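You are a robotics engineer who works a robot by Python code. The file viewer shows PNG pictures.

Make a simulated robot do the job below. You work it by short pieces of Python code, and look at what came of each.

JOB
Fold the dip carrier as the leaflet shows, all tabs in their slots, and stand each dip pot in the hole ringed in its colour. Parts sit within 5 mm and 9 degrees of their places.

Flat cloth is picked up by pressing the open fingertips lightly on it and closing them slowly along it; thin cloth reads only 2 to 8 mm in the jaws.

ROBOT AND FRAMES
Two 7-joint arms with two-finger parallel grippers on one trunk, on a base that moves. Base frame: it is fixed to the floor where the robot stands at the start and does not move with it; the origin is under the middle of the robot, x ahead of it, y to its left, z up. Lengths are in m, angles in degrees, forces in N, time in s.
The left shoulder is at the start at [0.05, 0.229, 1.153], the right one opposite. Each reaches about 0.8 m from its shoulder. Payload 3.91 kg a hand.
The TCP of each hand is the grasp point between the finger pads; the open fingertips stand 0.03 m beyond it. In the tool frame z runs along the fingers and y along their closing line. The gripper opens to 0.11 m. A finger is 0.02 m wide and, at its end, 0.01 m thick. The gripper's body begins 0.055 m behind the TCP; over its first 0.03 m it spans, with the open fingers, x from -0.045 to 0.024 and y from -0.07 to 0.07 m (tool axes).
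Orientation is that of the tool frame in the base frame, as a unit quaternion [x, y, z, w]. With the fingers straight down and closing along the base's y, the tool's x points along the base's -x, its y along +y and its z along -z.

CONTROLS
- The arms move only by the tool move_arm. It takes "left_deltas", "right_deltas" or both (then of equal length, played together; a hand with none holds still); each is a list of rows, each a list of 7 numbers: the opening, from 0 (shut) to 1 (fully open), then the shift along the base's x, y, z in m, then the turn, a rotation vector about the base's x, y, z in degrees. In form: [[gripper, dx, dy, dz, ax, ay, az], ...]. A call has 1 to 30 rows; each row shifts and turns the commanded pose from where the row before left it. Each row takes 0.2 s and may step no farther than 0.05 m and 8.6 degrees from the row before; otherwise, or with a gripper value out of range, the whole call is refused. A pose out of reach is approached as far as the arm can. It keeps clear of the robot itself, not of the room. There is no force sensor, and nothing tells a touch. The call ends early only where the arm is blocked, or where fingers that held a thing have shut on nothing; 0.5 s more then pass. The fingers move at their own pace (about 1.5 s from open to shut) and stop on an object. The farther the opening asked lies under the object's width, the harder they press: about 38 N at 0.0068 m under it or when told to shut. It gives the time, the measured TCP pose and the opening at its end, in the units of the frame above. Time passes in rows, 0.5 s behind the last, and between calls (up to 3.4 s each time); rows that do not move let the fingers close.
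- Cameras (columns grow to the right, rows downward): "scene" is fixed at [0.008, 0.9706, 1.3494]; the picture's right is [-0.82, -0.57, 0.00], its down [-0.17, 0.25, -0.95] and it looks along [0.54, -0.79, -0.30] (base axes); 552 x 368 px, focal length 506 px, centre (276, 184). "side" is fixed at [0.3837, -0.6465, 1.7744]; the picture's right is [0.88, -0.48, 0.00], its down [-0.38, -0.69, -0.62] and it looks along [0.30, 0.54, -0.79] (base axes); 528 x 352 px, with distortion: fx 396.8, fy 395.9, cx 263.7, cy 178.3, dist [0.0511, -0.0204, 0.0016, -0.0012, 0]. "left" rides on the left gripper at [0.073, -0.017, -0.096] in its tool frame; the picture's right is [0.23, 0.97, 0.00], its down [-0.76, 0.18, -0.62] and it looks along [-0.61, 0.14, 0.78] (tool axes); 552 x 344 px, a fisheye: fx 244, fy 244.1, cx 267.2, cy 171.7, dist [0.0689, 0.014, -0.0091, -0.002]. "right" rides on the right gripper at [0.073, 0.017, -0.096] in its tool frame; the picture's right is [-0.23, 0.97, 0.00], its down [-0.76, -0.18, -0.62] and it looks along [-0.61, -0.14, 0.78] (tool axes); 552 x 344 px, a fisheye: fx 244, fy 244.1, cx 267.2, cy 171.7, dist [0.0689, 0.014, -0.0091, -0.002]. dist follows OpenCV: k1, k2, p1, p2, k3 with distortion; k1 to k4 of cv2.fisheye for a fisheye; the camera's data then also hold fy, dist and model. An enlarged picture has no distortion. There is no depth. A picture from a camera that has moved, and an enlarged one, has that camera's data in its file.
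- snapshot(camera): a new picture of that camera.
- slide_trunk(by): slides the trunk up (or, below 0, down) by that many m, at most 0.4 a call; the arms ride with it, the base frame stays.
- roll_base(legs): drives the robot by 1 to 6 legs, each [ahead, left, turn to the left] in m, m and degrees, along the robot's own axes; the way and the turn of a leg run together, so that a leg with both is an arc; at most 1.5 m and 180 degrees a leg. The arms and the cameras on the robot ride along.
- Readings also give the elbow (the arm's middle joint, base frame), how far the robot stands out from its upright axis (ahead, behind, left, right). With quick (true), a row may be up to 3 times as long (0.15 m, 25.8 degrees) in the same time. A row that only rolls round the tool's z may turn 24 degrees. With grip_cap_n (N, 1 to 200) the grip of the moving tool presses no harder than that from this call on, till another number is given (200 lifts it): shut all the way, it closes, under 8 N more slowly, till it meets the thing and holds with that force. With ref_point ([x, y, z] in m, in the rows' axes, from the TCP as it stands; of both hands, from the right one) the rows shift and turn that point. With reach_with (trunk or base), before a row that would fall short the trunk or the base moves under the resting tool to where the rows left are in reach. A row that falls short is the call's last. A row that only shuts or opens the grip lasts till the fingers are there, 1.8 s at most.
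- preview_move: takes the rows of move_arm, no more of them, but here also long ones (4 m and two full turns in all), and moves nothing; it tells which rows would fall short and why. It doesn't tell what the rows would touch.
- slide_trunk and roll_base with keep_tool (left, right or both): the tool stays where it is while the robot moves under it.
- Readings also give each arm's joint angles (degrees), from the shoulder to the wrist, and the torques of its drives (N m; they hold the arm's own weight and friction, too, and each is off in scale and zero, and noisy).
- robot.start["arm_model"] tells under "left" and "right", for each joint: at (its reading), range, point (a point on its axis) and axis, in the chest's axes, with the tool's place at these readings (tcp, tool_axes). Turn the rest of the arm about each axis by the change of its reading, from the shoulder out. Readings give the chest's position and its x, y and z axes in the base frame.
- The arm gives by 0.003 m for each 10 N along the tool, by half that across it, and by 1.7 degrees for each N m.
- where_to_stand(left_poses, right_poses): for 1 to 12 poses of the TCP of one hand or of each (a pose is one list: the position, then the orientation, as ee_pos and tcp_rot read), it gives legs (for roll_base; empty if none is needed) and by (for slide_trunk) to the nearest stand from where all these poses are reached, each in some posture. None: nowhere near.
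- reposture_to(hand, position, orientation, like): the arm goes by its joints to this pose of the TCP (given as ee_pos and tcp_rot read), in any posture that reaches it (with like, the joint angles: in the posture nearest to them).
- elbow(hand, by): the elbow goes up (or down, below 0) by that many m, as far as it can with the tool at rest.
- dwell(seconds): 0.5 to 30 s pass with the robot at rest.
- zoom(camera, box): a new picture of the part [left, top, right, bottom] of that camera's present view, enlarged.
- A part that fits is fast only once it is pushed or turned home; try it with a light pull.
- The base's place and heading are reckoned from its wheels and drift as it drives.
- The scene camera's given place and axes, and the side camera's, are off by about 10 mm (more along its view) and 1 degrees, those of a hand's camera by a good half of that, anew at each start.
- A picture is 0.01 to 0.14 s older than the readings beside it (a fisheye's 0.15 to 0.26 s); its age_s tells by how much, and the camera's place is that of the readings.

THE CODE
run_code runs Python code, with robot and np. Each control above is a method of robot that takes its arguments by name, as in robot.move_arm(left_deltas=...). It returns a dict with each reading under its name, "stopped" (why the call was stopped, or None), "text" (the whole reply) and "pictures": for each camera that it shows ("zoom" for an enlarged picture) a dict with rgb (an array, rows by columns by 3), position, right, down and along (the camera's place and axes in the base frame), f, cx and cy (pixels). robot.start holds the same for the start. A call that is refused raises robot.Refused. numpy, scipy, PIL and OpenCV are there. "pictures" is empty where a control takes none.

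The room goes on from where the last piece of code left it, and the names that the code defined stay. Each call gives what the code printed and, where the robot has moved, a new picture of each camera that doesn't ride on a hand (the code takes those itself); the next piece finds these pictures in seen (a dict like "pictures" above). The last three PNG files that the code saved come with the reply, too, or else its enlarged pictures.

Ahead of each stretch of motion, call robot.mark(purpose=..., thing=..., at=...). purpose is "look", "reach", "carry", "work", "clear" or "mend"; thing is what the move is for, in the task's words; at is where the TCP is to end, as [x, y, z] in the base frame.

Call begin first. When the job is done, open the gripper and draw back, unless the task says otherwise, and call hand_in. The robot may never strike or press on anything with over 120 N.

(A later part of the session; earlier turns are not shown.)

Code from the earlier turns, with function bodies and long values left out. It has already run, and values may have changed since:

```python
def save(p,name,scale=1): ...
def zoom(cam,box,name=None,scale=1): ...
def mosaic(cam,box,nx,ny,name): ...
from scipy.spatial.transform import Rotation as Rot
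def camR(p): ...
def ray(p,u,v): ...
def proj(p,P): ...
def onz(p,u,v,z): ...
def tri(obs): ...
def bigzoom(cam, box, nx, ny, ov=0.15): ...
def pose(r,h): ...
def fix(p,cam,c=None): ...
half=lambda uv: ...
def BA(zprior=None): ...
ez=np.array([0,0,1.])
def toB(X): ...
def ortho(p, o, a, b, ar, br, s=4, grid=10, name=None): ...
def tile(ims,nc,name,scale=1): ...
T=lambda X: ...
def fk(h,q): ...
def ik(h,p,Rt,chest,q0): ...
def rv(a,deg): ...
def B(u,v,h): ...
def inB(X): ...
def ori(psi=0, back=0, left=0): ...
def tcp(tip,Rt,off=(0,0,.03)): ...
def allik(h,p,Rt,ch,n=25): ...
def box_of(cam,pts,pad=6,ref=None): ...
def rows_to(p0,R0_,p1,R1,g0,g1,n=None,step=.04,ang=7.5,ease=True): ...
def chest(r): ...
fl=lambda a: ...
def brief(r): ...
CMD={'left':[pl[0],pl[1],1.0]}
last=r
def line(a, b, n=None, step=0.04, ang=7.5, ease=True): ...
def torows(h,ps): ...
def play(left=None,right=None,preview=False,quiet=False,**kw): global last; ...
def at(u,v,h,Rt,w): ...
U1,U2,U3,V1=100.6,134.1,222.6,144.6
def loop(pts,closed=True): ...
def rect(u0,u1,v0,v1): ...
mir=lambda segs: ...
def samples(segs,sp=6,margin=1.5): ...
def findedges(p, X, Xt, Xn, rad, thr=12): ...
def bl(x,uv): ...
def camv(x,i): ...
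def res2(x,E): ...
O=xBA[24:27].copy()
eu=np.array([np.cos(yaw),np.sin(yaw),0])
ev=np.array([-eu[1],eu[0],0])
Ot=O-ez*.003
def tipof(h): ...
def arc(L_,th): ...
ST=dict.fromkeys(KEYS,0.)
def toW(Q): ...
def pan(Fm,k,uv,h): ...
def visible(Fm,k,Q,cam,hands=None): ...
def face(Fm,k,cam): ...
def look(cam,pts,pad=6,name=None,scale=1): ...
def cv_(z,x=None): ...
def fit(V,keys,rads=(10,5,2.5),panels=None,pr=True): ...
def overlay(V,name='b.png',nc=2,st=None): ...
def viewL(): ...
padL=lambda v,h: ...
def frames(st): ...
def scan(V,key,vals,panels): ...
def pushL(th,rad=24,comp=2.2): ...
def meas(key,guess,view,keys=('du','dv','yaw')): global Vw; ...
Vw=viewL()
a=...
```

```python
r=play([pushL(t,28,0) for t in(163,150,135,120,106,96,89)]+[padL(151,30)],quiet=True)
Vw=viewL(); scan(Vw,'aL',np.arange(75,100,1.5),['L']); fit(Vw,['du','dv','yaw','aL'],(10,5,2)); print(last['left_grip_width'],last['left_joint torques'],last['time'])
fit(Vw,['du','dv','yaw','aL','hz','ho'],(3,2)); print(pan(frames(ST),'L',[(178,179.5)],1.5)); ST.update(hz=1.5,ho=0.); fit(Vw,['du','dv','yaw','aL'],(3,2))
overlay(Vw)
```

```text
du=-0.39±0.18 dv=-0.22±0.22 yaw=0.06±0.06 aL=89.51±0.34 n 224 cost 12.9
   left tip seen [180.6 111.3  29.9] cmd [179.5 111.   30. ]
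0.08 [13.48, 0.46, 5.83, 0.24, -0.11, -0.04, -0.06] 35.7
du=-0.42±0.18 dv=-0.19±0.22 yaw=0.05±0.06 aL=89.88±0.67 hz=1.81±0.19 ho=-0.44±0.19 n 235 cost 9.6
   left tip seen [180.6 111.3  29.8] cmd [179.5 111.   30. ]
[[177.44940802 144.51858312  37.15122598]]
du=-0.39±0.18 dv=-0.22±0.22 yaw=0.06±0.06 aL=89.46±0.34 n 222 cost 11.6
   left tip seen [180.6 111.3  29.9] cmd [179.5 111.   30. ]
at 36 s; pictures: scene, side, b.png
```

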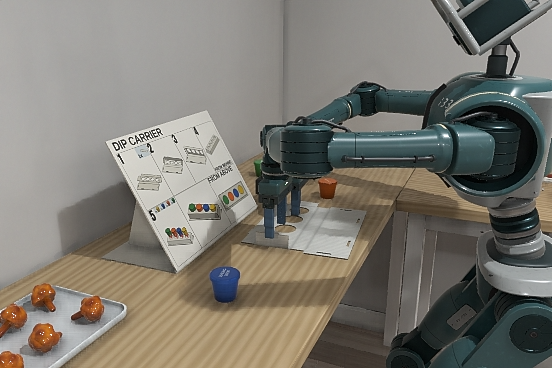

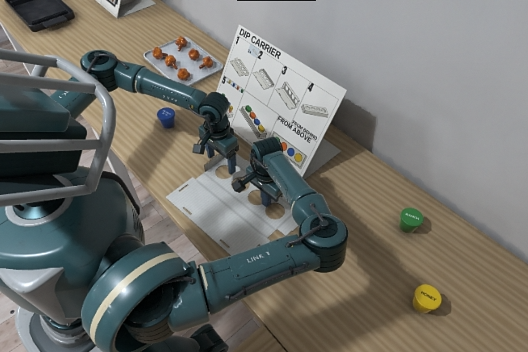

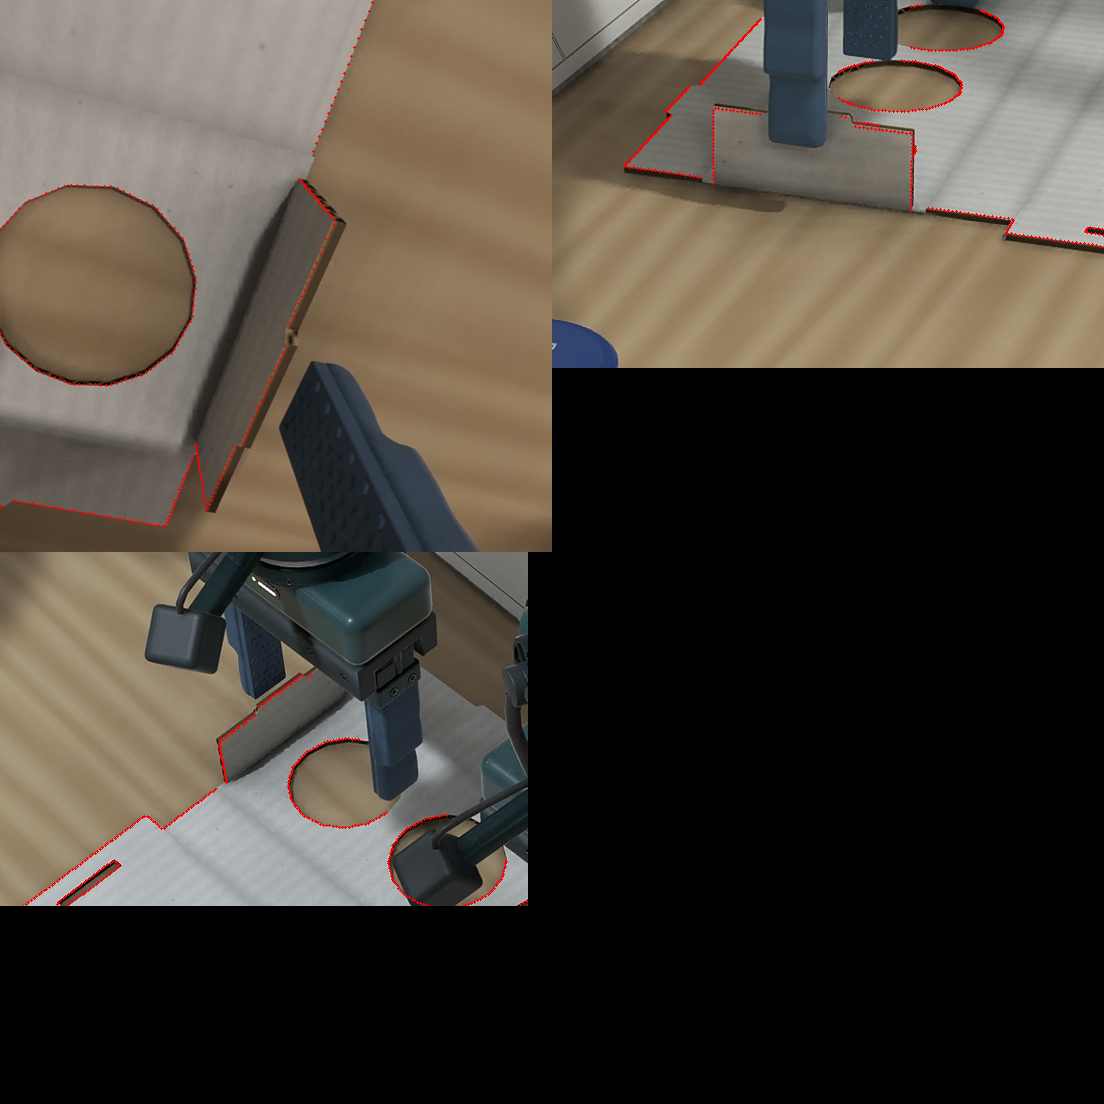

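```python
from scipy.interpolate import PchipInterpolator
from scipy.spatial.transform import Slerp
def spline(h,wps,ns):
    # smooth path from the commanded pose through waypoints, ns rows for each stretch
    W=[CMD[h]]+list(wps); t=np.r_[0,np.cumsum(ns)].astype(float); Pn=np.array([w[0] for w in W]); Bn=np.array([inB(p) for p in Pn])
    f=PchipInterpolator(np.r_[-1,t,t[-1]+1],np.vstack([Bn[0],Bn,Bn[-1]])); sl=Slerp(t,Rot.concatenate([w[1] for w in W]))
    return [[B(*f(i)),sl(i),W[int(np.searchsorted(t,i))][2]] for i in range(1,int(t[-1])+1)]
o=ori()
robot.mark(purpose='reach',thing='dip carrier, front wall',at=fl(at(269,-45,0,o,110)[0]))
Lp=spline('left',[at(178,113,43,o,80),at(172,100,44,o,58.5),at(170,97,20,o,58.5),at(170,102.3,8,o,58.5),at(170,102.3,-7,o,58.5)],[2,3,2,2,3])
Rp=spline('right',[at(185,-67,20,o,110),at(262,-47,20,o,110),at(269,-45,-.5,o,110)],[3,5,4])
r=play(Lp,Rp)
def viewF():
    return [look('right',[B(150,-150,3),B(265,-150,3),B(265,30,3),B(150,30,3),B(225,30,36)],0),look('left',[B(135,165,3),B(262,165,3),B(262,50,3),B(135,50,3),B(222,150,36)],0),look('scene',[B(205,110,10)],30),look('scene',[B(215,-70,10)],28),look('side',[B(110,120,10)],28)]
Vw=viewF(); ST['aL']=84; fit(Vw,['du','dv','yaw','aL','a3'],(10,5,2)); overlay(Vw)
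```

```text
t 38.4 stopped None
left tip [169.9 101.1   7. ] w 0.0588 err [-0.1 -1.2 14. ] rot [ 1.4  -0.69 -0.26] 
   q [89.2, 24.4, -101.7, 93.9, -92.7, 79.2, -110.4] tq [3.17, 0.67, -1.82, -0.38, -0.16, -1.17, 0.0]
right tip [268.4 -46.    2. ] w 0.1099 err [-0.6 -1.   2.5] rot [-0.13 -0.1  -0.15] 
   q [86.3, 14.1, -98.7, 63.8, -89.0, 79.8, -129.7] tq [14.45, -1.52, 4.29, 0.03, 0.16, -0.2, 0.01]
du=-0.12±0.15 dv=-0.83±0.20 yaw=-0.02±0.03 aL=92.05±0.42 a3=-0.37±0.26 n 453 cost 30.0
   left tip seen [172.  101.2   5.5] cmd [170.  102.3  -7. ]
   right tip seen [270.1 -47.6   1.4] cmd [269.  -45.   -0.5]
at 38 s; pictures: scene, side, b.png
```

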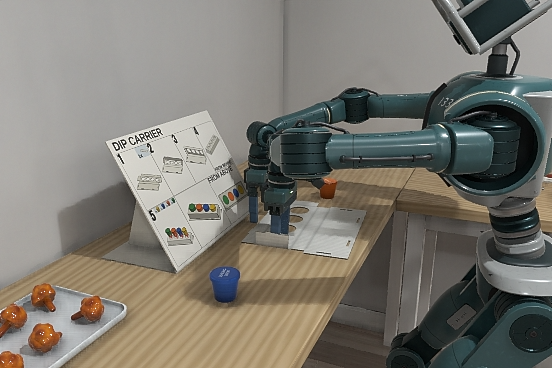

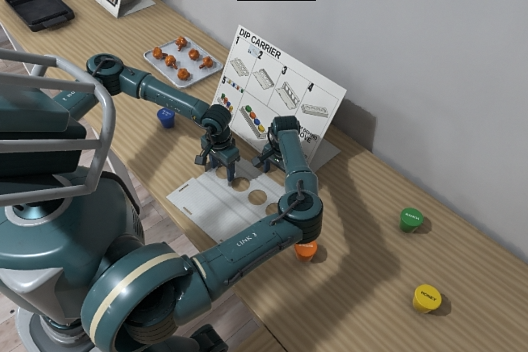

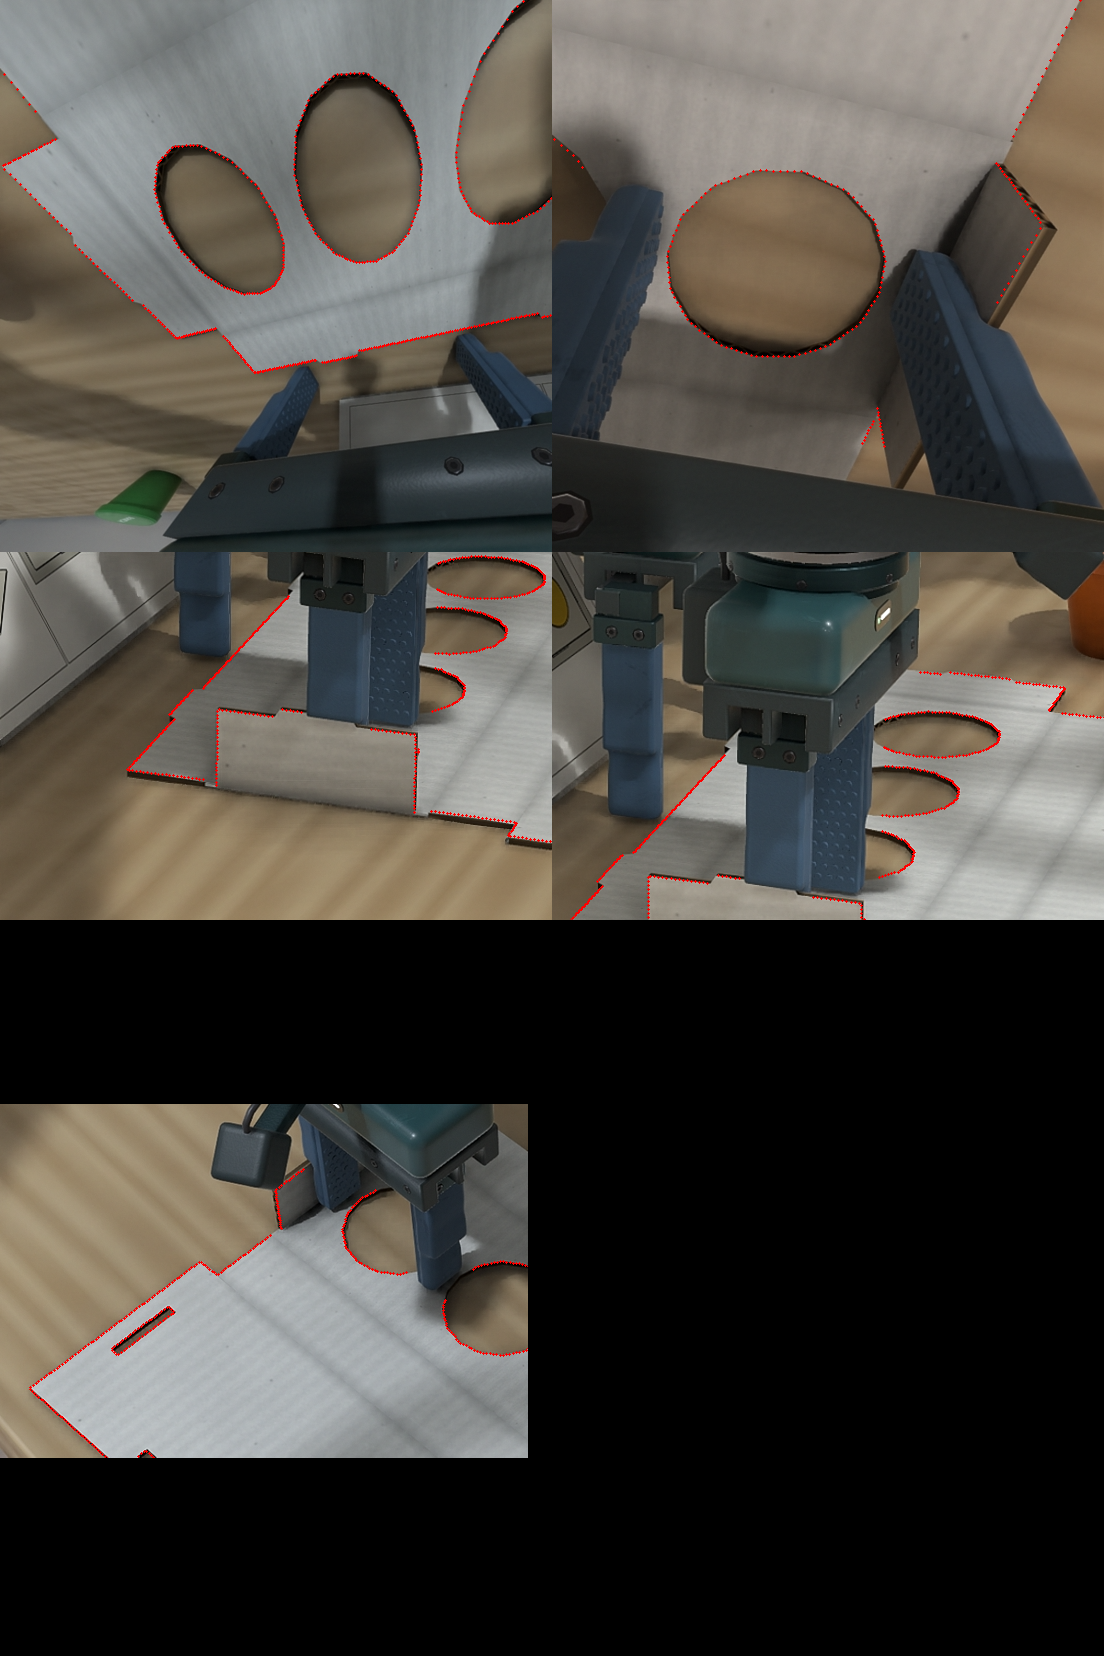

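```python
tile([look('left',[B(160,141,20)],35),look('side',[B(165,140,20)],13),look('scene',[B(170,144,35)],12),look('right',[B(170,140,20)],30) or look('right',[B(258,12,3)],25)],2,'a.png')
```

```text
at 38 s; pictures: a.png
```

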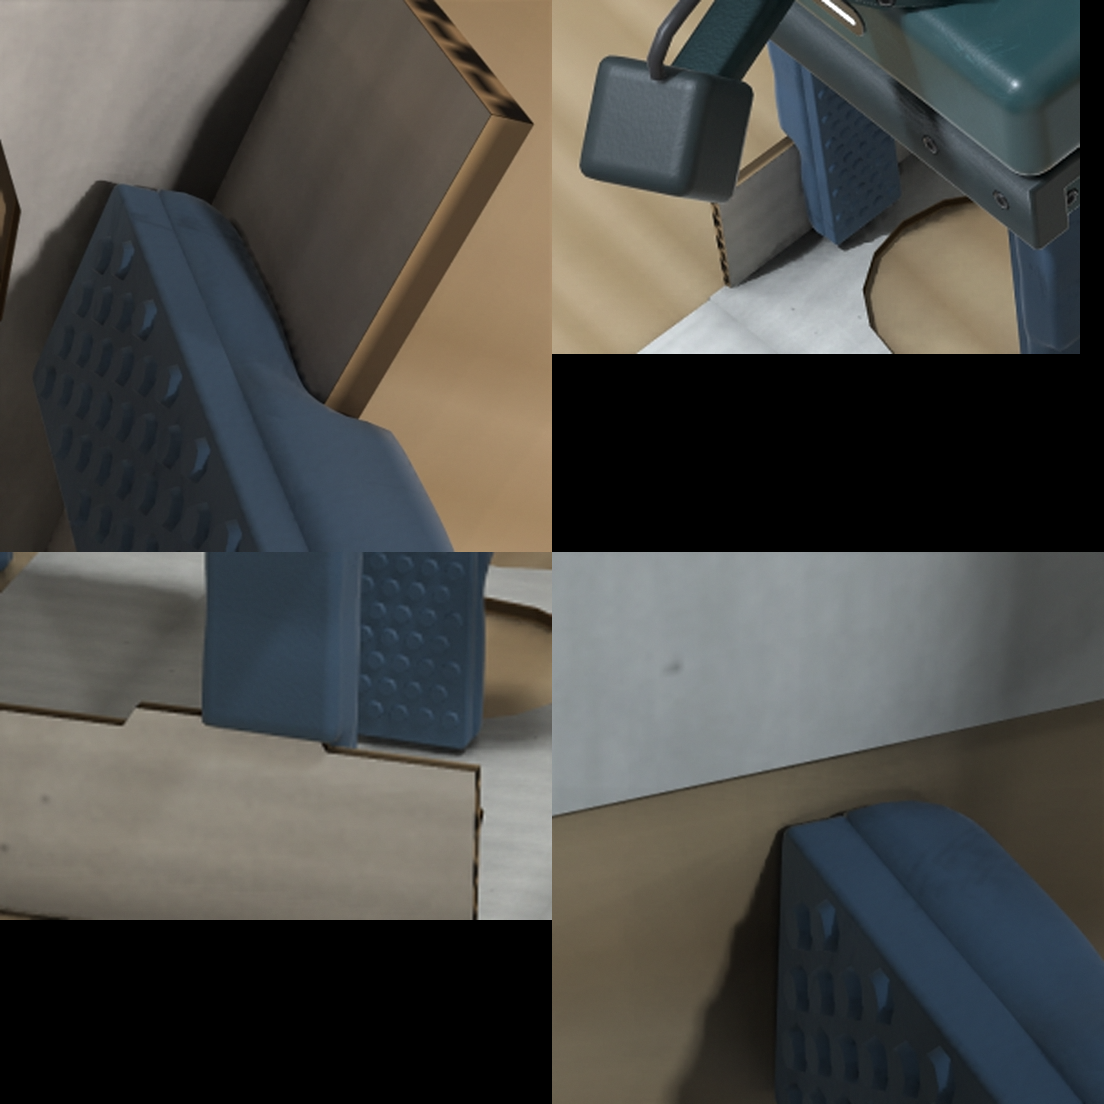

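```python
robot.mark(purpose='mend',thing='dip carrier, top panel',at=fl(at(169,99,3,o,53)[0]))
r=play([at(170,102.3,1,o,58.5),at(170,102.3,8.5,o,58.5),at(169.5,100.5,9,o,52.5),at(169,99,8,o,52.5),at(169,98.7,5,o,52.5),at(169,98.7,0,o,52.5),at(169,98.7,-5,o,52.5),at(169,98.7,-8,o,52.5)])
Vw=viewF(); ST['aL']=90; fit(Vw,['du','dv','yaw','aL','a3'],(6,3,2))
tile([look('left',[B(160,141,20)],35),look('side',[B(165,110,20)],20),look('right',[B(258,-100,3)],25),look('scene',[B(265,15,5)],12)],2,'a.png')
```

```text
t 40.3 stopped None
left tip [169.5  95.5   5.1] w 0.0522 err [ 0.5 -3.2 13.1] rot [ 0.68 -0.8  -0.15] 
   q [88.8, 24.0, -101.4, 93.9, -92.8, 78.7, -110.1] tq [3.38, 2.05, -2.47, -0.56, -0.22, -0.11, -0.02]
right tip [268.3 -45.4   2.7] w 0.1097 err [-0.7 -0.4  3.2] rot [ 0.08 -0.24 -0.04] 
   q [86.3, 13.9, -98.7, 63.8, -89.0, 79.8, -129.7] tq [13.75, 0.14, 3.88, -0.02, 0.02, 0.18, -0.03]
du=-0.23±0.16 dv=-1.64±0.20 yaw=0.30±0.04 aL=96.27±0.80 a3=-0.03±0.31 n 401 cost 26.6
   left tip seen [170.5  96.2   4.3] cmd [169.   98.7  -8. ]
   right tip seen [270.2 -47.2   1.4] cmd [269.  -45.   -0.5]
at 40 s; pictures: scene, side, a.png
```

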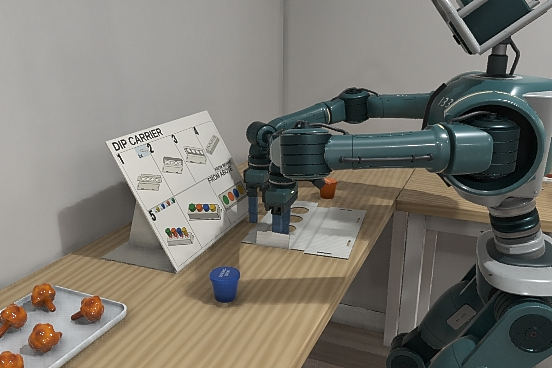

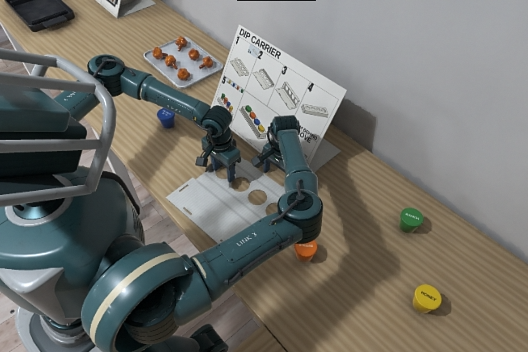

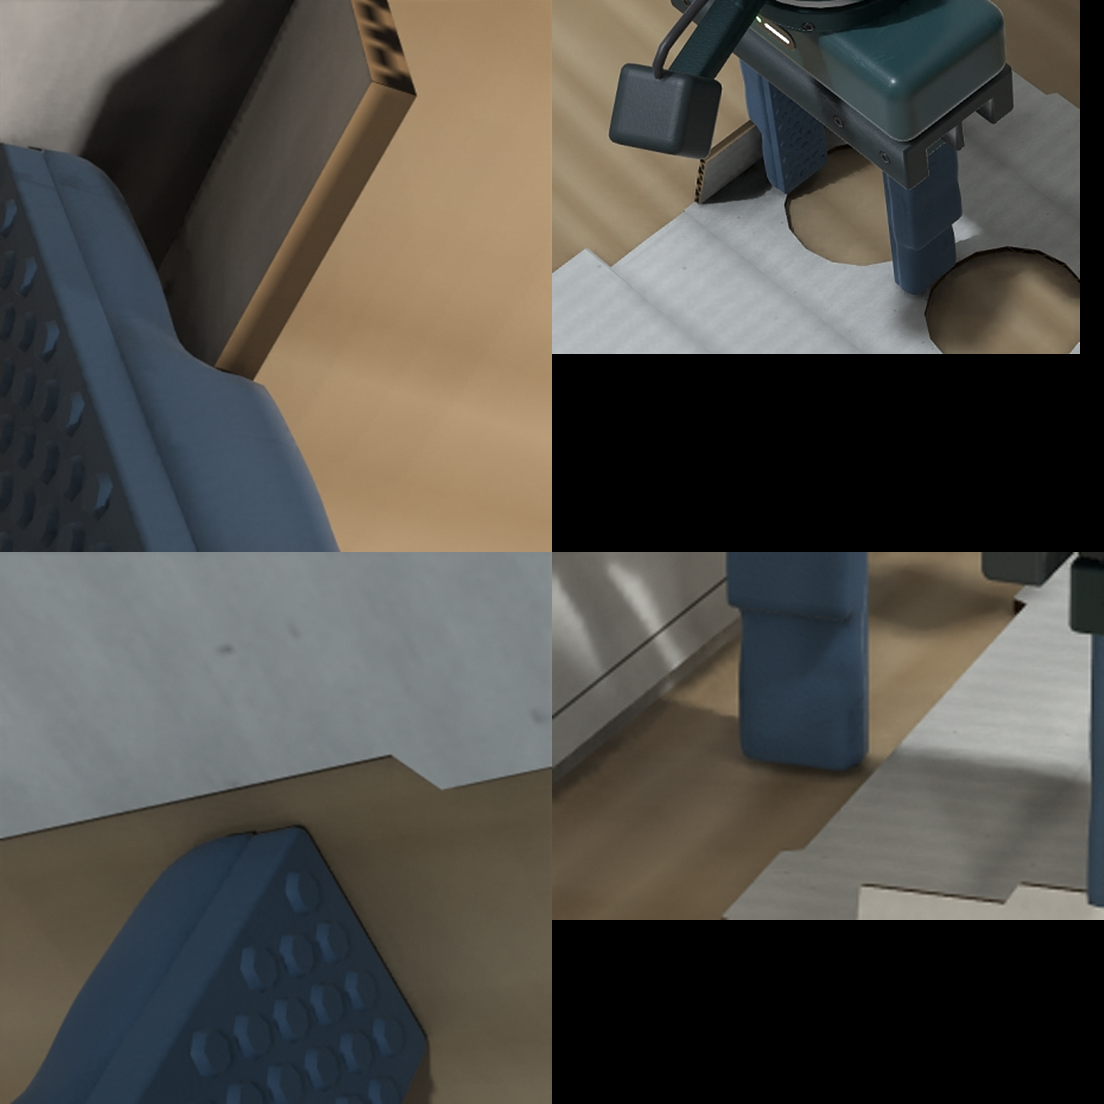

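```python
o40=ori(0,40)
robot.mark(purpose='mend',thing='dip carrier, top panel',at=fl(at(174,100.5,9.5,o40,58.5)[0]))
Lp=spline('left',[at(169,98,15,o,52.5),at(171,92,18,ori(0,12),52.5),at(174,92,14,o40,58.5),at(174,100.5,13,o40,58.5)],[3,2,4,3])
play(Lp,preview=True)
r=play(Lp)
def viewF():
    return [look('right',[B(170,-120,3),B(265,-120,3),B(265,25,3),B(170,25,3),B(225,25,36)],0),look('left',[B(135,165,3),B(262,165,3),B(262,50,3),B(135,50,3),B(222,150,36),B(140,150,36)],0),look('scene',[B(205,125,10)],30),look('side',[B(110,120,10)],28),look('side',[B(225,-125,10)],28),look('scene',[B(60,120,3)],30)]
Vw=viewF(); scan(Vw,'aL',np.arange(72,100,1.5),['L']); fit(Vw,['du','dv','yaw','aL','a3'],(10,5,2)); overlay(Vw)
```

```text
every row is in reach
t 43.5 stopped None
left tip [174.4 101.3  12.5] w 0.0589 err [ 0.4  0.8 -0.5] rot [-0.1  -0.12 -0.26] 
   q [89.7, 27.8, -113.3, 121.6, -143.9, 78.6, -72.9] tq [12.22, 0.72, 5.48, 1.78, -0.65, 0.23, 0.07]
right tip [268.5 -45.4   2.6] w 0.11 err [-0.5 -0.4  3.1] rot [-0.13 -0.1  -0.15] 
   q [86.4, 14.1, -98.7, 64.0, -88.9, 79.9, -129.6] tq [13.93, -0.17, 3.97, -0.34, -0.21, -0.3, -0.07]
du=-0.05±0.13 dv=-1.39±0.19 yaw=0.49±0.03 aL=85.71±0.36 a3=-0.28±0.23 n 431 cost 22.4
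   left tip seen [174.9 101.9  11.6] cmd [174.  100.5  13. ]
   right tip seen [269.5 -47.4   2. ] cmd [269.  -45.   -0.5]
at 44 s; pictures: scene, side, b.png
```

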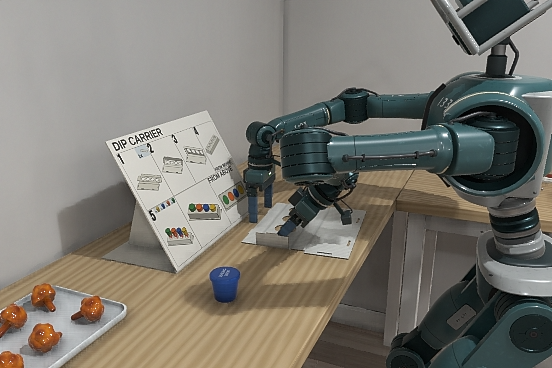

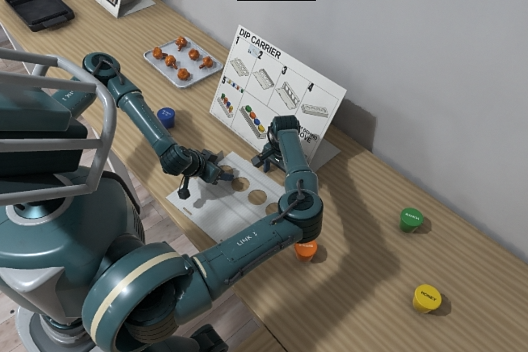

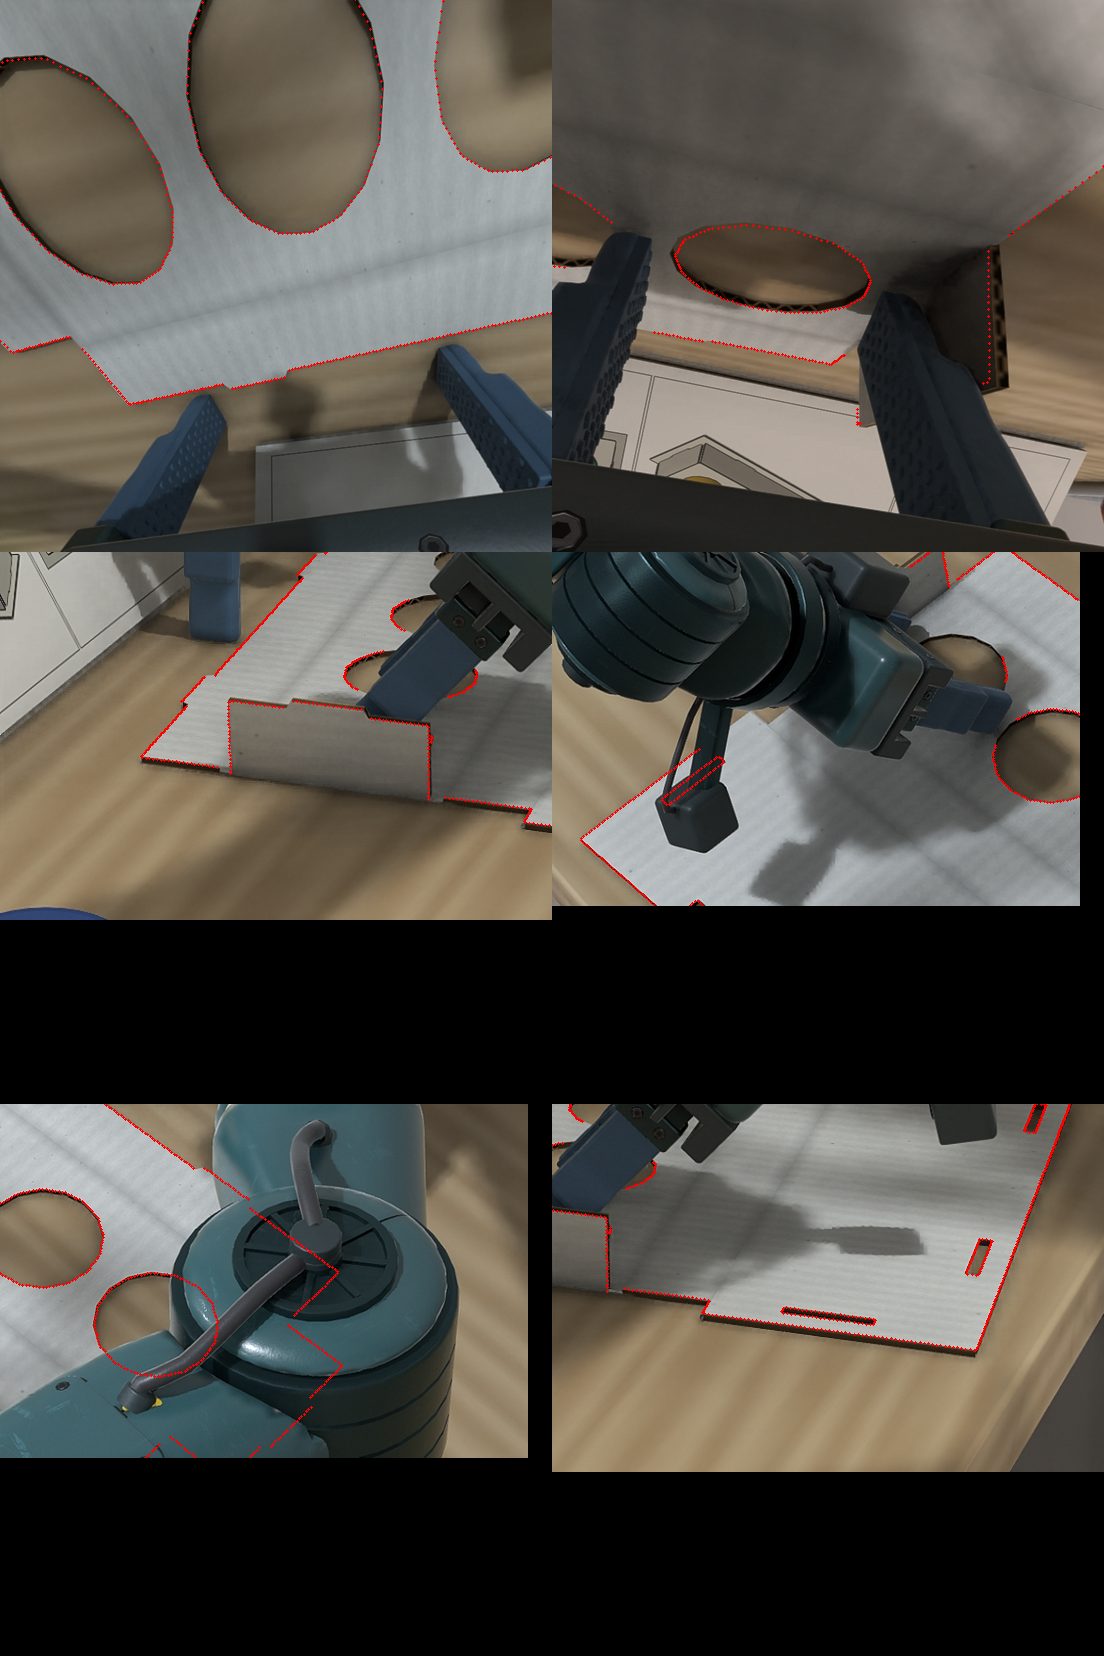

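```python
def rebase():
    global O,Ot,eu,ev,o
    Ot=B(ST['du'],ST['dv'],0); O=Ot+ez*.003; Rz=rv(ez,ST['yaw']); eu=Rz.apply(eu); ev=Rz.apply(ev); ST.update(du=0.,dv=0.,yaw=0.); o=ori()
def shift(h,du=0,dv=0,dh=0,w=None,c=None):
    c=c or CMD[h]; return [c[0]+(eu*du+ev*dv+ez*dh)/1000,c[1],c[2] if w is None else w/110]
rebase()
sideR=lambda u,h:at(u+10-.7,-46,h,o,110)
robot.mark(purpose='work',thing='dip carrier, front wall',at=fl(sideR(195,7)[0]))
Lp=line(CMD['left'],shift('left',dh=-12),n=3)
Rp=[sideR(259,0),sideR(257.5,.3),sideR(256,.5),sideR(254,.7),sideR(252.3,.8),sideR(251.5,1.2)]
for th in(3,7,11,15,19,23,26):
    d,h=arc(31.9,th); Rp.append(sideR(U3+d-3,h+1.2))
Rp+=[sideR(255,14),sideR(259,9),sideR(259,3),sideR(258,1)]
r=play(Lp,Rp)
def viewF():
    return [look('right',[B(170,-120,3),B(265,-120,3),B(265,25,3),B(170,25,3),B(225,25,36)],0),look('left',[B(150,150,3),B(262,150,3),B(262,50,3),B(150,50,3),B(222,150,36),B(140,150,36)],0),look('scene',[B(205,125,10)],30),look('side',[B(185,10,10)],28),look('scene',[B(60,120,3)],30),look('scene',[B(215,-90,10)],28)]
Vw=viewF(); scan(Vw,'a3',np.arange(0,16,1.5),['front']); fit(Vw,['du','dv','yaw','aL','a3'],(10,5,2)); overlay(Vw[:4])
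```

```text
t 48.0 stopped None
left tip [174.2  99.3  11.7] w 0.0587 err [-0.7 -1.1 10.7] rot [ 0.05 -1.24 -0.5 ] 
   q [89.1, 27.7, -113.8, 121.6, -145.6, 78.6, -72.5] tq [4.41, 0.48, 0.02, -0.09, 0.87, -0.73, 0.17]
right tip [267.7 -46.8   2.6] w 0.1101 err [ 0.4 -0.8  1.6] rot [-0.04 -0.23 -0.05] 
   q [86.3, 14.2, -98.6, 64.1, -89.0, 79.9, -130.1] tq [14.78, -1.28, 4.9, -0.1, 0.07, -0.23, -0.08]
du=-1.04±0.13 dv=1.40±0.21 yaw=-0.57±0.03 aL=85.32±0.31 a3=0.78±0.19 n 497 cost 25.3
   left tip seen [175.2 100.1   9.9] cmd [174.9 100.4   1. ]
   right tip seen [269.4 -48.5   3.4] cmd [267.3 -46.    1. ]
at 48 s; pictures: scene, side, b.png
```

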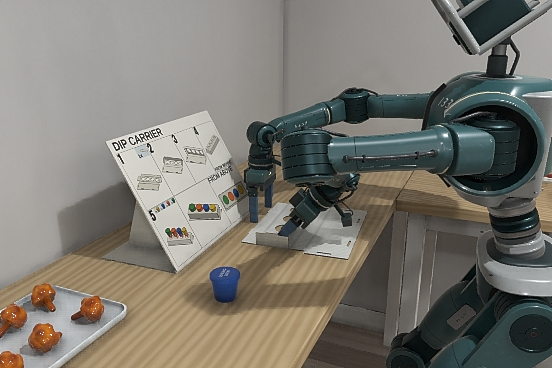

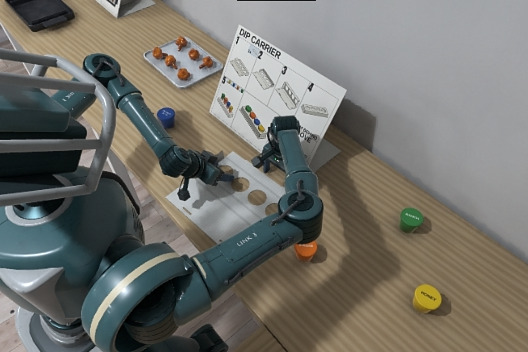

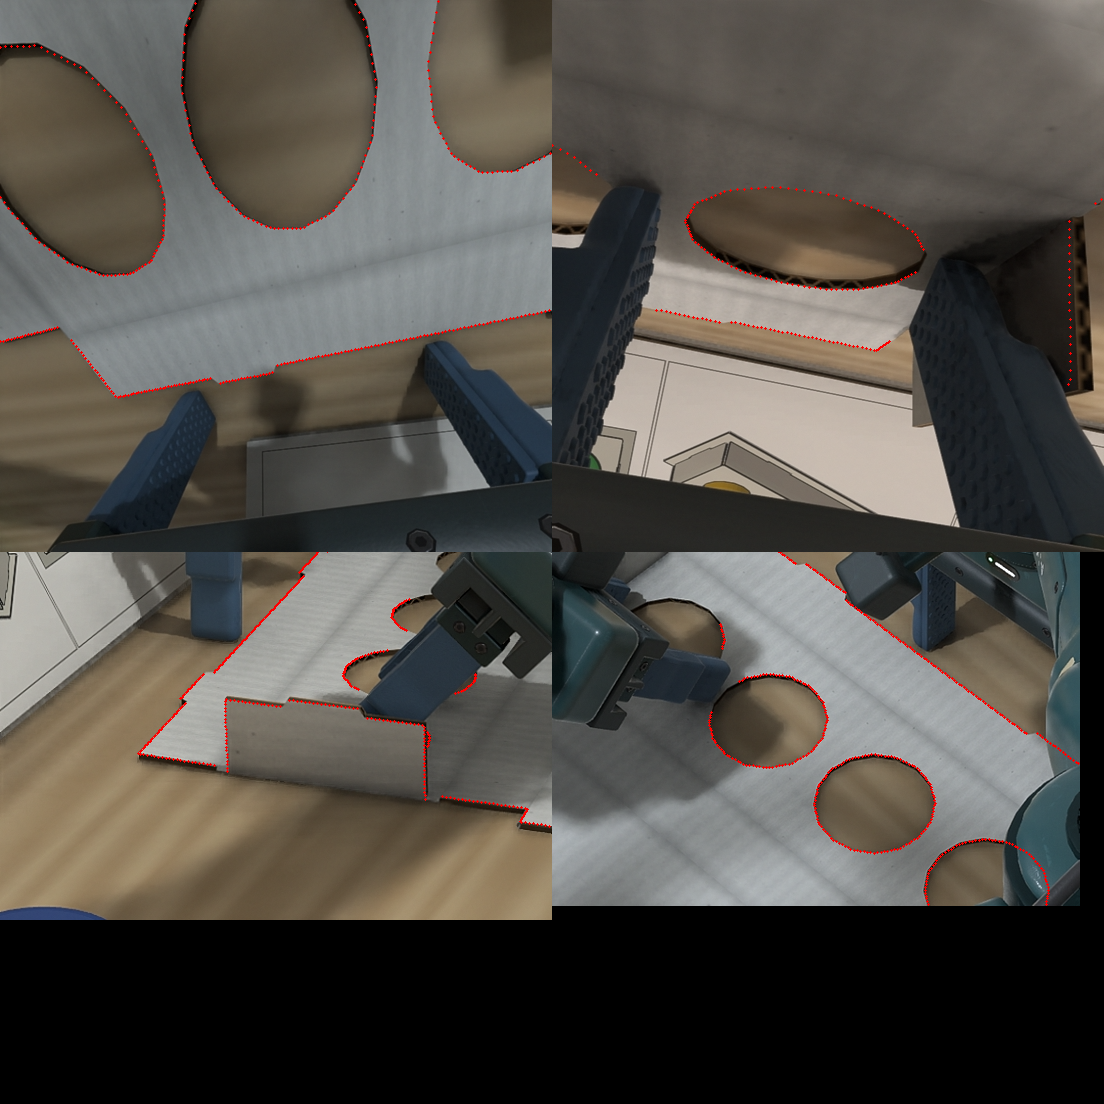

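```python
rebase()
def force(h,r1,r0):
    q=np.array(r1[h+'_joint angles']); ch=chest(r1); J=[]
    def tp(q): a,b,_=fk(h,q); return ch[1].apply(a+b.apply([0,0,.03]))
    for i in range(7):
        d=np.zeros(7);d[i]=.01; J.append((tp(q+d)-tp(q))/np.radians(.01))
    w=1/np.array([.6,.6,.4,.4,.15,.15,.1]); dt=np.array(r1[h+'_joint torques'])-np.array(r0[h+'_joint torques'])
    f=np.linalg.lstsq(np.array(J)*w[:,None],dt*w,rcond=None)[0]; return (np.array([eu,ev,ez])@f).round(1)
rb=last
sideR=lambda u,h:at(u+10-1.7,-46,h,o,110)
r=play(None,[sideR(256.5,-1),sideR(254,-1),sideR(252,-.7),sideR(250.5,-.5)],quiet=True)
print(force('right',last,rb),force('left',last,rb))
Vw=viewF(); fit(Vw,['du','dv','yaw','aL','a3'],(10,5,2))
tile([look('right',[B(255,12,2)],22),look('right',[B(255,-106,2)],22),look('scene',[B(260,15,5)],12),look('side',[B(255,12,5)],10)],2,'a.png')
```

```text
[-8.1 -0.3 -1.5] [-0.3  0.5 -0.1]
du=-0.27±0.13 dv=0.42±0.21 yaw=-0.14±0.03 aL=85.34±0.31 a3=0.78±0.20 n 455 cost 25.3
   left tip seen [174.8 100.5  10.1] cmd [174.9 100.8   1. ]
   right tip seen [263.  -48.1  -1.1] cmd [258.8 -46.   -0.5]
at 49 s; pictures: scene, side, a.png
```

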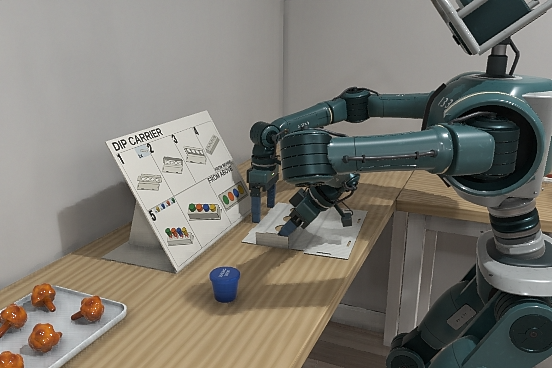

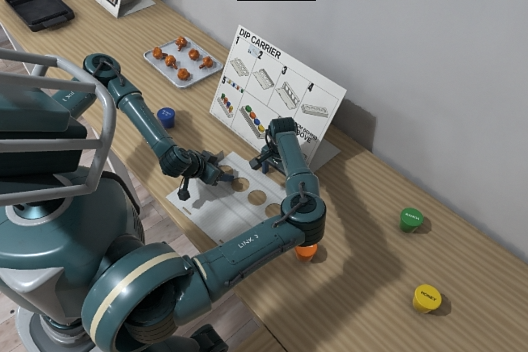

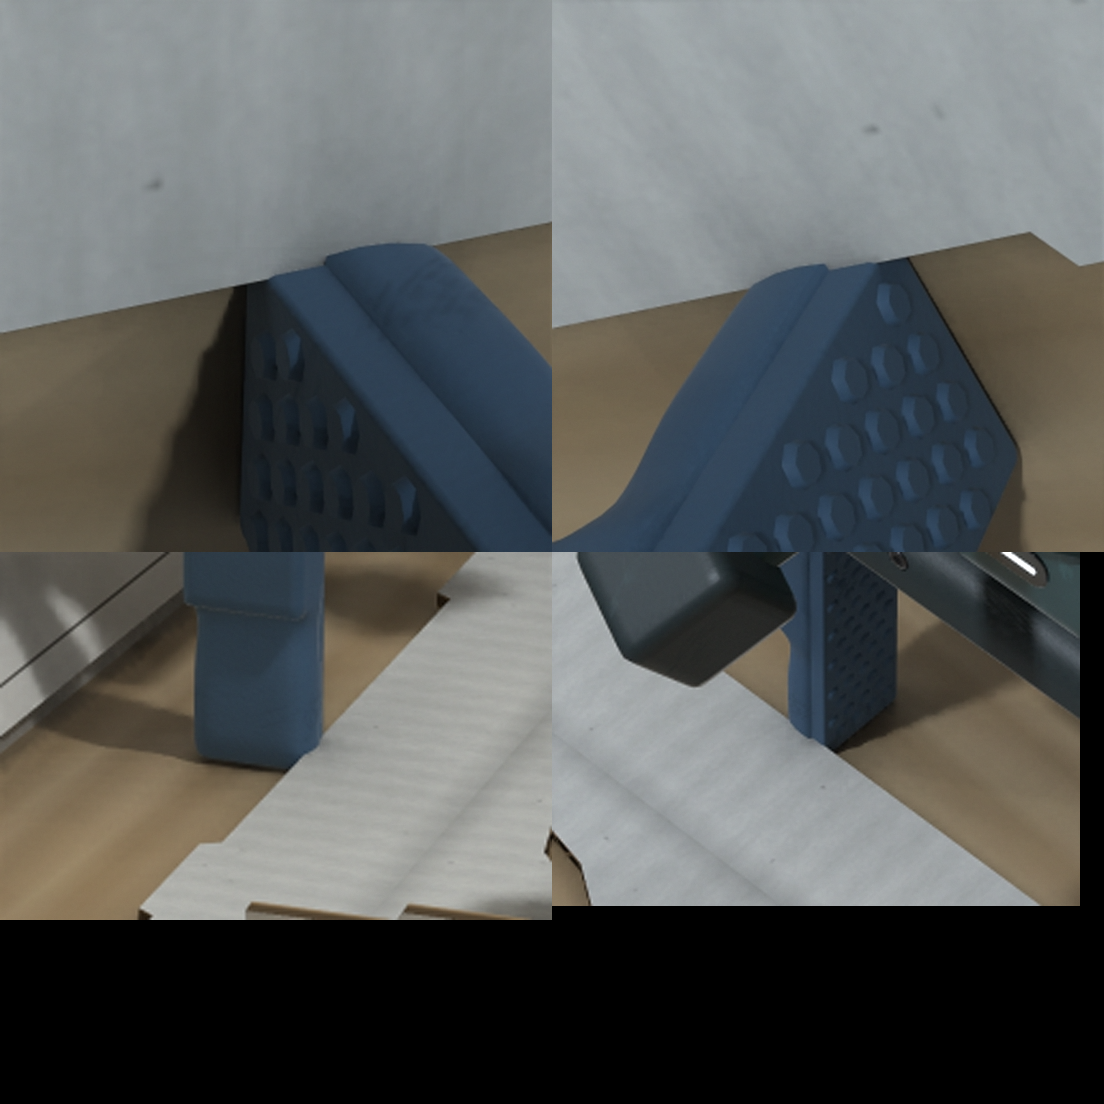

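```python
def liftF(th,itf=4.3): d,h=arc(31.9,th); t=np.radians(th); return sideR(U3+d-itf*np.cos(t),h-itf*np.sin(t)+.3)
r=play(None,[liftF(t) for t in(2,5,9,13,17)],quiet=True); print(force('right',last,rb))
Vw=viewF(); scan(Vw,'a3',np.arange(0,20,1.5),['front']); fit(Vw,['du','dv','yaw','aL','a3'],(10,5,2))
tile([look('right',[B(254,12,9)],22),look('right',[B(254,-106,9)],22),look('scene',[B(260,15,9)],12),look('side',[B(255,12,9)],10)],2,'a.png')
```

```text
[-0.5 -1.   1.6]
du=-1.88±0.13 dv=2.31±0.21 yaw=-0.86±0.03 aL=85.35±0.31 a3=0.89±0.20 n 467 cost 25.8
   left tip seen [174.9  99.8   9.9] cmd [174.9 100.8   1. ]
   right tip seen [260.  -48.1   8.7] cmd [257.7 -46.    8.4]
at 51 s; pictures: scene, side, a.png
```

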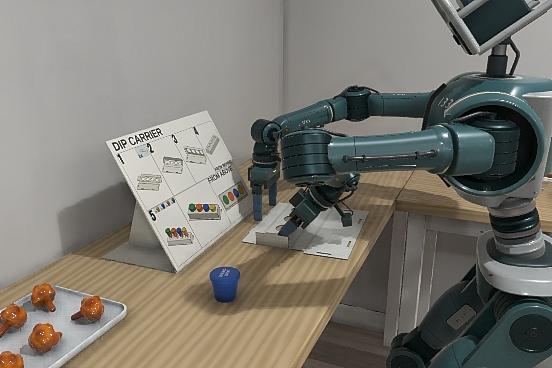

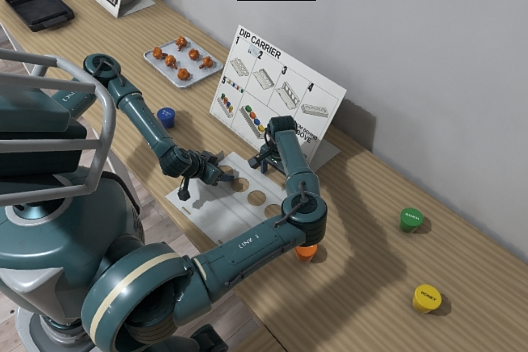

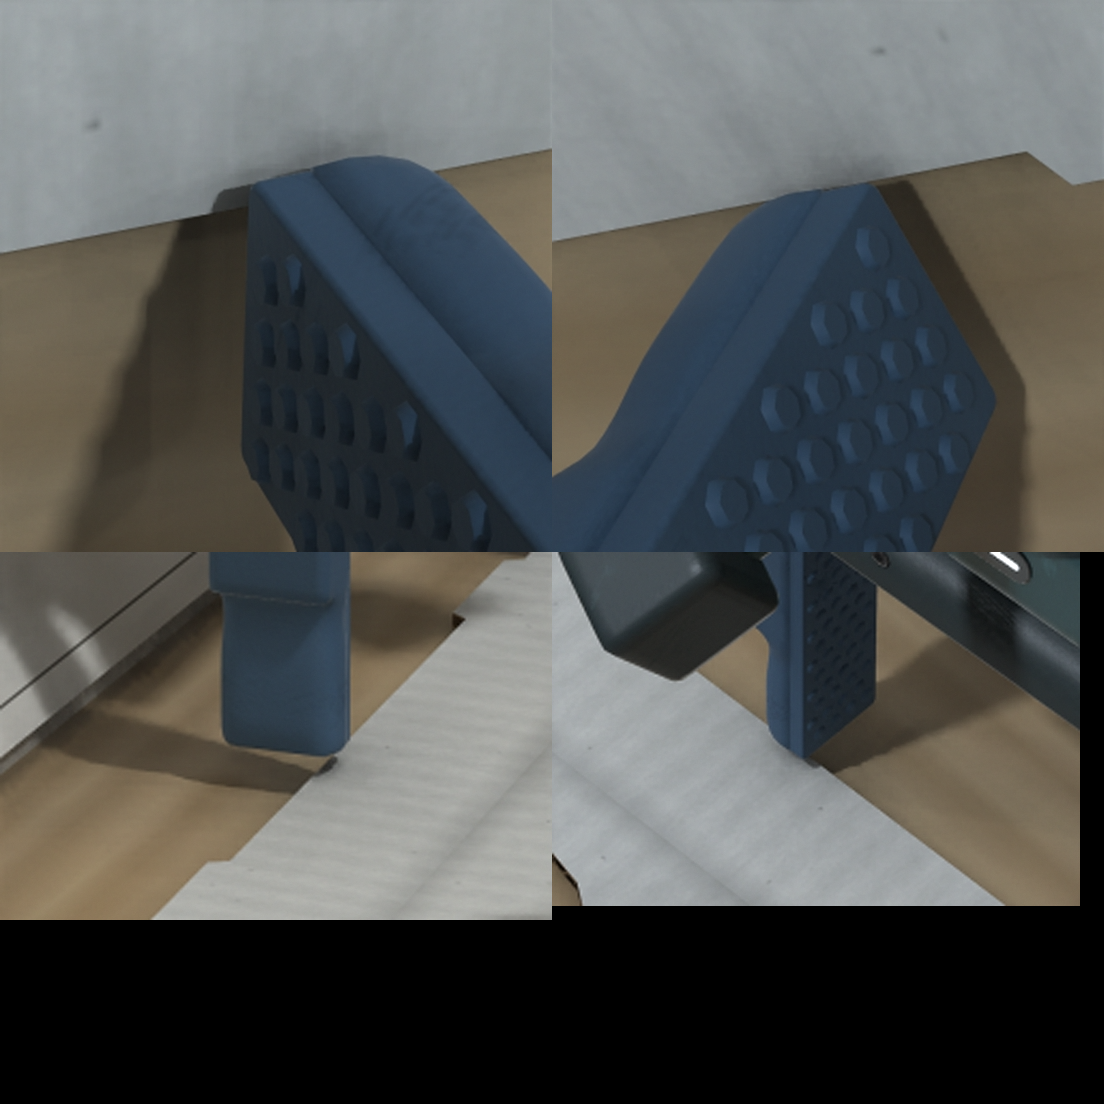

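```python
rebase()
o90=ori(-90)
robot.mark(purpose='mend',thing='dip carrier, front wall',at=fl(at(228,-102,0,o90,60)[0]))
Rp=spline('right',[at(253,-54,16,ori(-14),60),at(228,-101.5,12,o90,60),at(228,-101.5,0,o90,60)],[2,10,3])
r=play(None,Rp)
def viewF():
    return [look('right',[B(170,-150,3),B(262,-150,3),B(262,-40,3),B(170,-40,3),B(225,-60,36)],0),look('left',[B(150,150,3),B(262,150,3),B(262,50,3),B(150,50,3),B(222,150,36),B(140,150,36)],0),look('scene',[B(205,125,10)],30),look('side',[B(185,10,10)],28),look('scene',[B(60,120,3)],30),look('scene',[B(215,-90,10)],28)]
Vw=viewF(); fit(Vw,['du','dv','yaw','aL','a3'],(10,5,2)); overlay([Vw[0],Vw[5]])
```

```text
t 53.8 stopped None
left tip [174.6  99.5  11.5] w 0.0591 err [-0.7 -1.6 10.5] rot [ 0.11 -0.99 -0.51] 
   q [89.5, 27.6, -113.5, 121.8, -145.1, 79.0, -72.6] tq [4.12, 0.68, -0.52, 0.42, 1.01, -0.83, 0.24]
right tip [ 228.3 -101.4    2.1] w 0.0605 err [0.3 0.1 2.1] rot [-0.37 -0.27  0.06] 
   q [88.9, 28.5, -101.3, 84.1, -90.2, 78.2, -33.2] tq [12.54, -1.47, 4.99, -0.01, 0.01, -0.33, -0.04]
du=0.02±0.14 dv=-0.09±0.21 yaw=0.01±0.03 aL=85.28±0.31 a3=0.91±0.20 n 444 cost 23.0
   left tip seen [175.2  99.8   9.9] cmd [175.3 101.1   1. ]
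   right tip seen [ 228.9 -101.2    3.1] cmd [ 228.  -101.5    0. ]
at 54 s; pictures: scene, side, b.png
```

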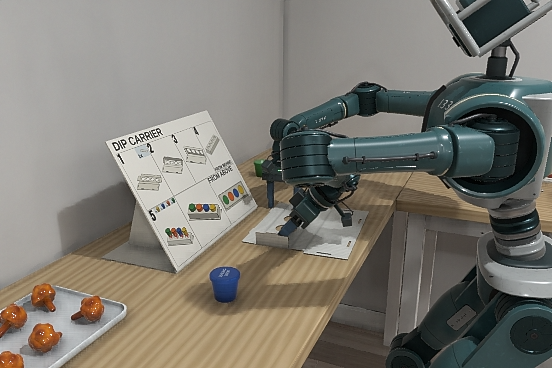

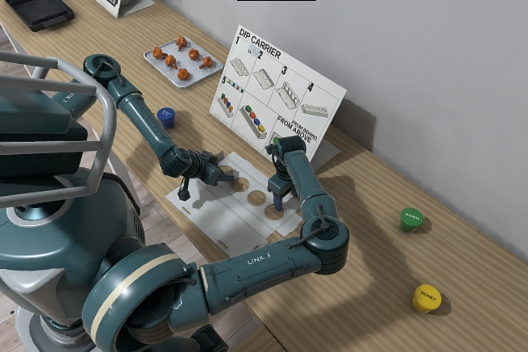

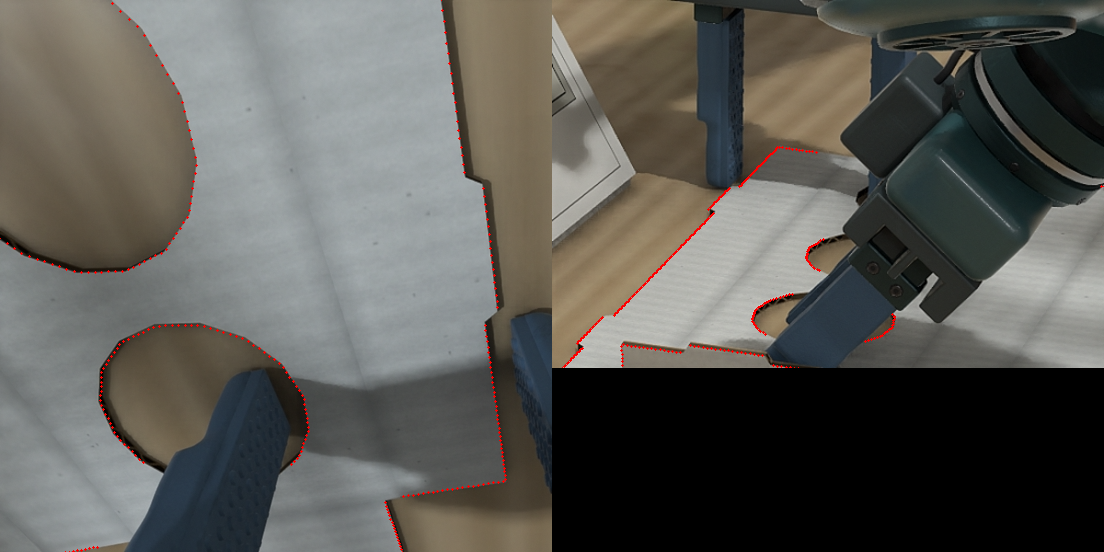

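```python
robot.mark(purpose='work',thing='dip carrier, front wall',at=fl(at(226,-103,12,ori(-90,20),46)[0]))
r=play(None,[at(228,-103,-.5,o90,56),at(228,-103,-1,o90,52.5),at(228,-103,-1,o90,49),at(228,-103,-1,o90,45.5)],grip_cap_n=18)
Vw=viewF(); fit(Vw,['du','dv','yaw','aL','a3'],(10,5,2))
tile([look('right',[B(203,-98,3)],25),look('right',[B(255,-98,3)],25),look('scene',[B(240,-103,9)],14),look('side',[B(228,-103,9)],14)],2,'a.png')
```

```text
t 55.2 stopped None
left tip [174.7  99.6  11.5] w 0.0588 err [-0.6 -1.5 10.5] rot [ 0.05 -1.13 -0.39] 
   q [89.5, 27.6, -113.5, 121.7, -145.1, 79.0, -72.6] tq [4.82, 0.91, -0.3, 0.62, 1.16, -0.68, 0.24]
right tip [ 228.6 -103.     1.8] w 0.049 err [ 0.6 -0.   2.8] rot [ 0.    0.   -0.45] 
   q [88.7, 28.6, -101.1, 83.7, -89.7, 78.2, -33.3] tq [12.15, -0.06, 3.98, -0.45, -0.26, -0.11, -0.07]
du=0.20±0.14 dv=-0.29±0.21 yaw=0.06±0.03 aL=85.33±0.31 a3=0.79±0.20 n 438 cost 24.0
   left tip seen [174.9 100.8  10.1] cmd [175.3 101.1   1. ]
   right tip seen [ 227.2 -101.9    1.7] cmd [ 228. -103.   -1.]
at 55 s; pictures: scene, side, a.png
```

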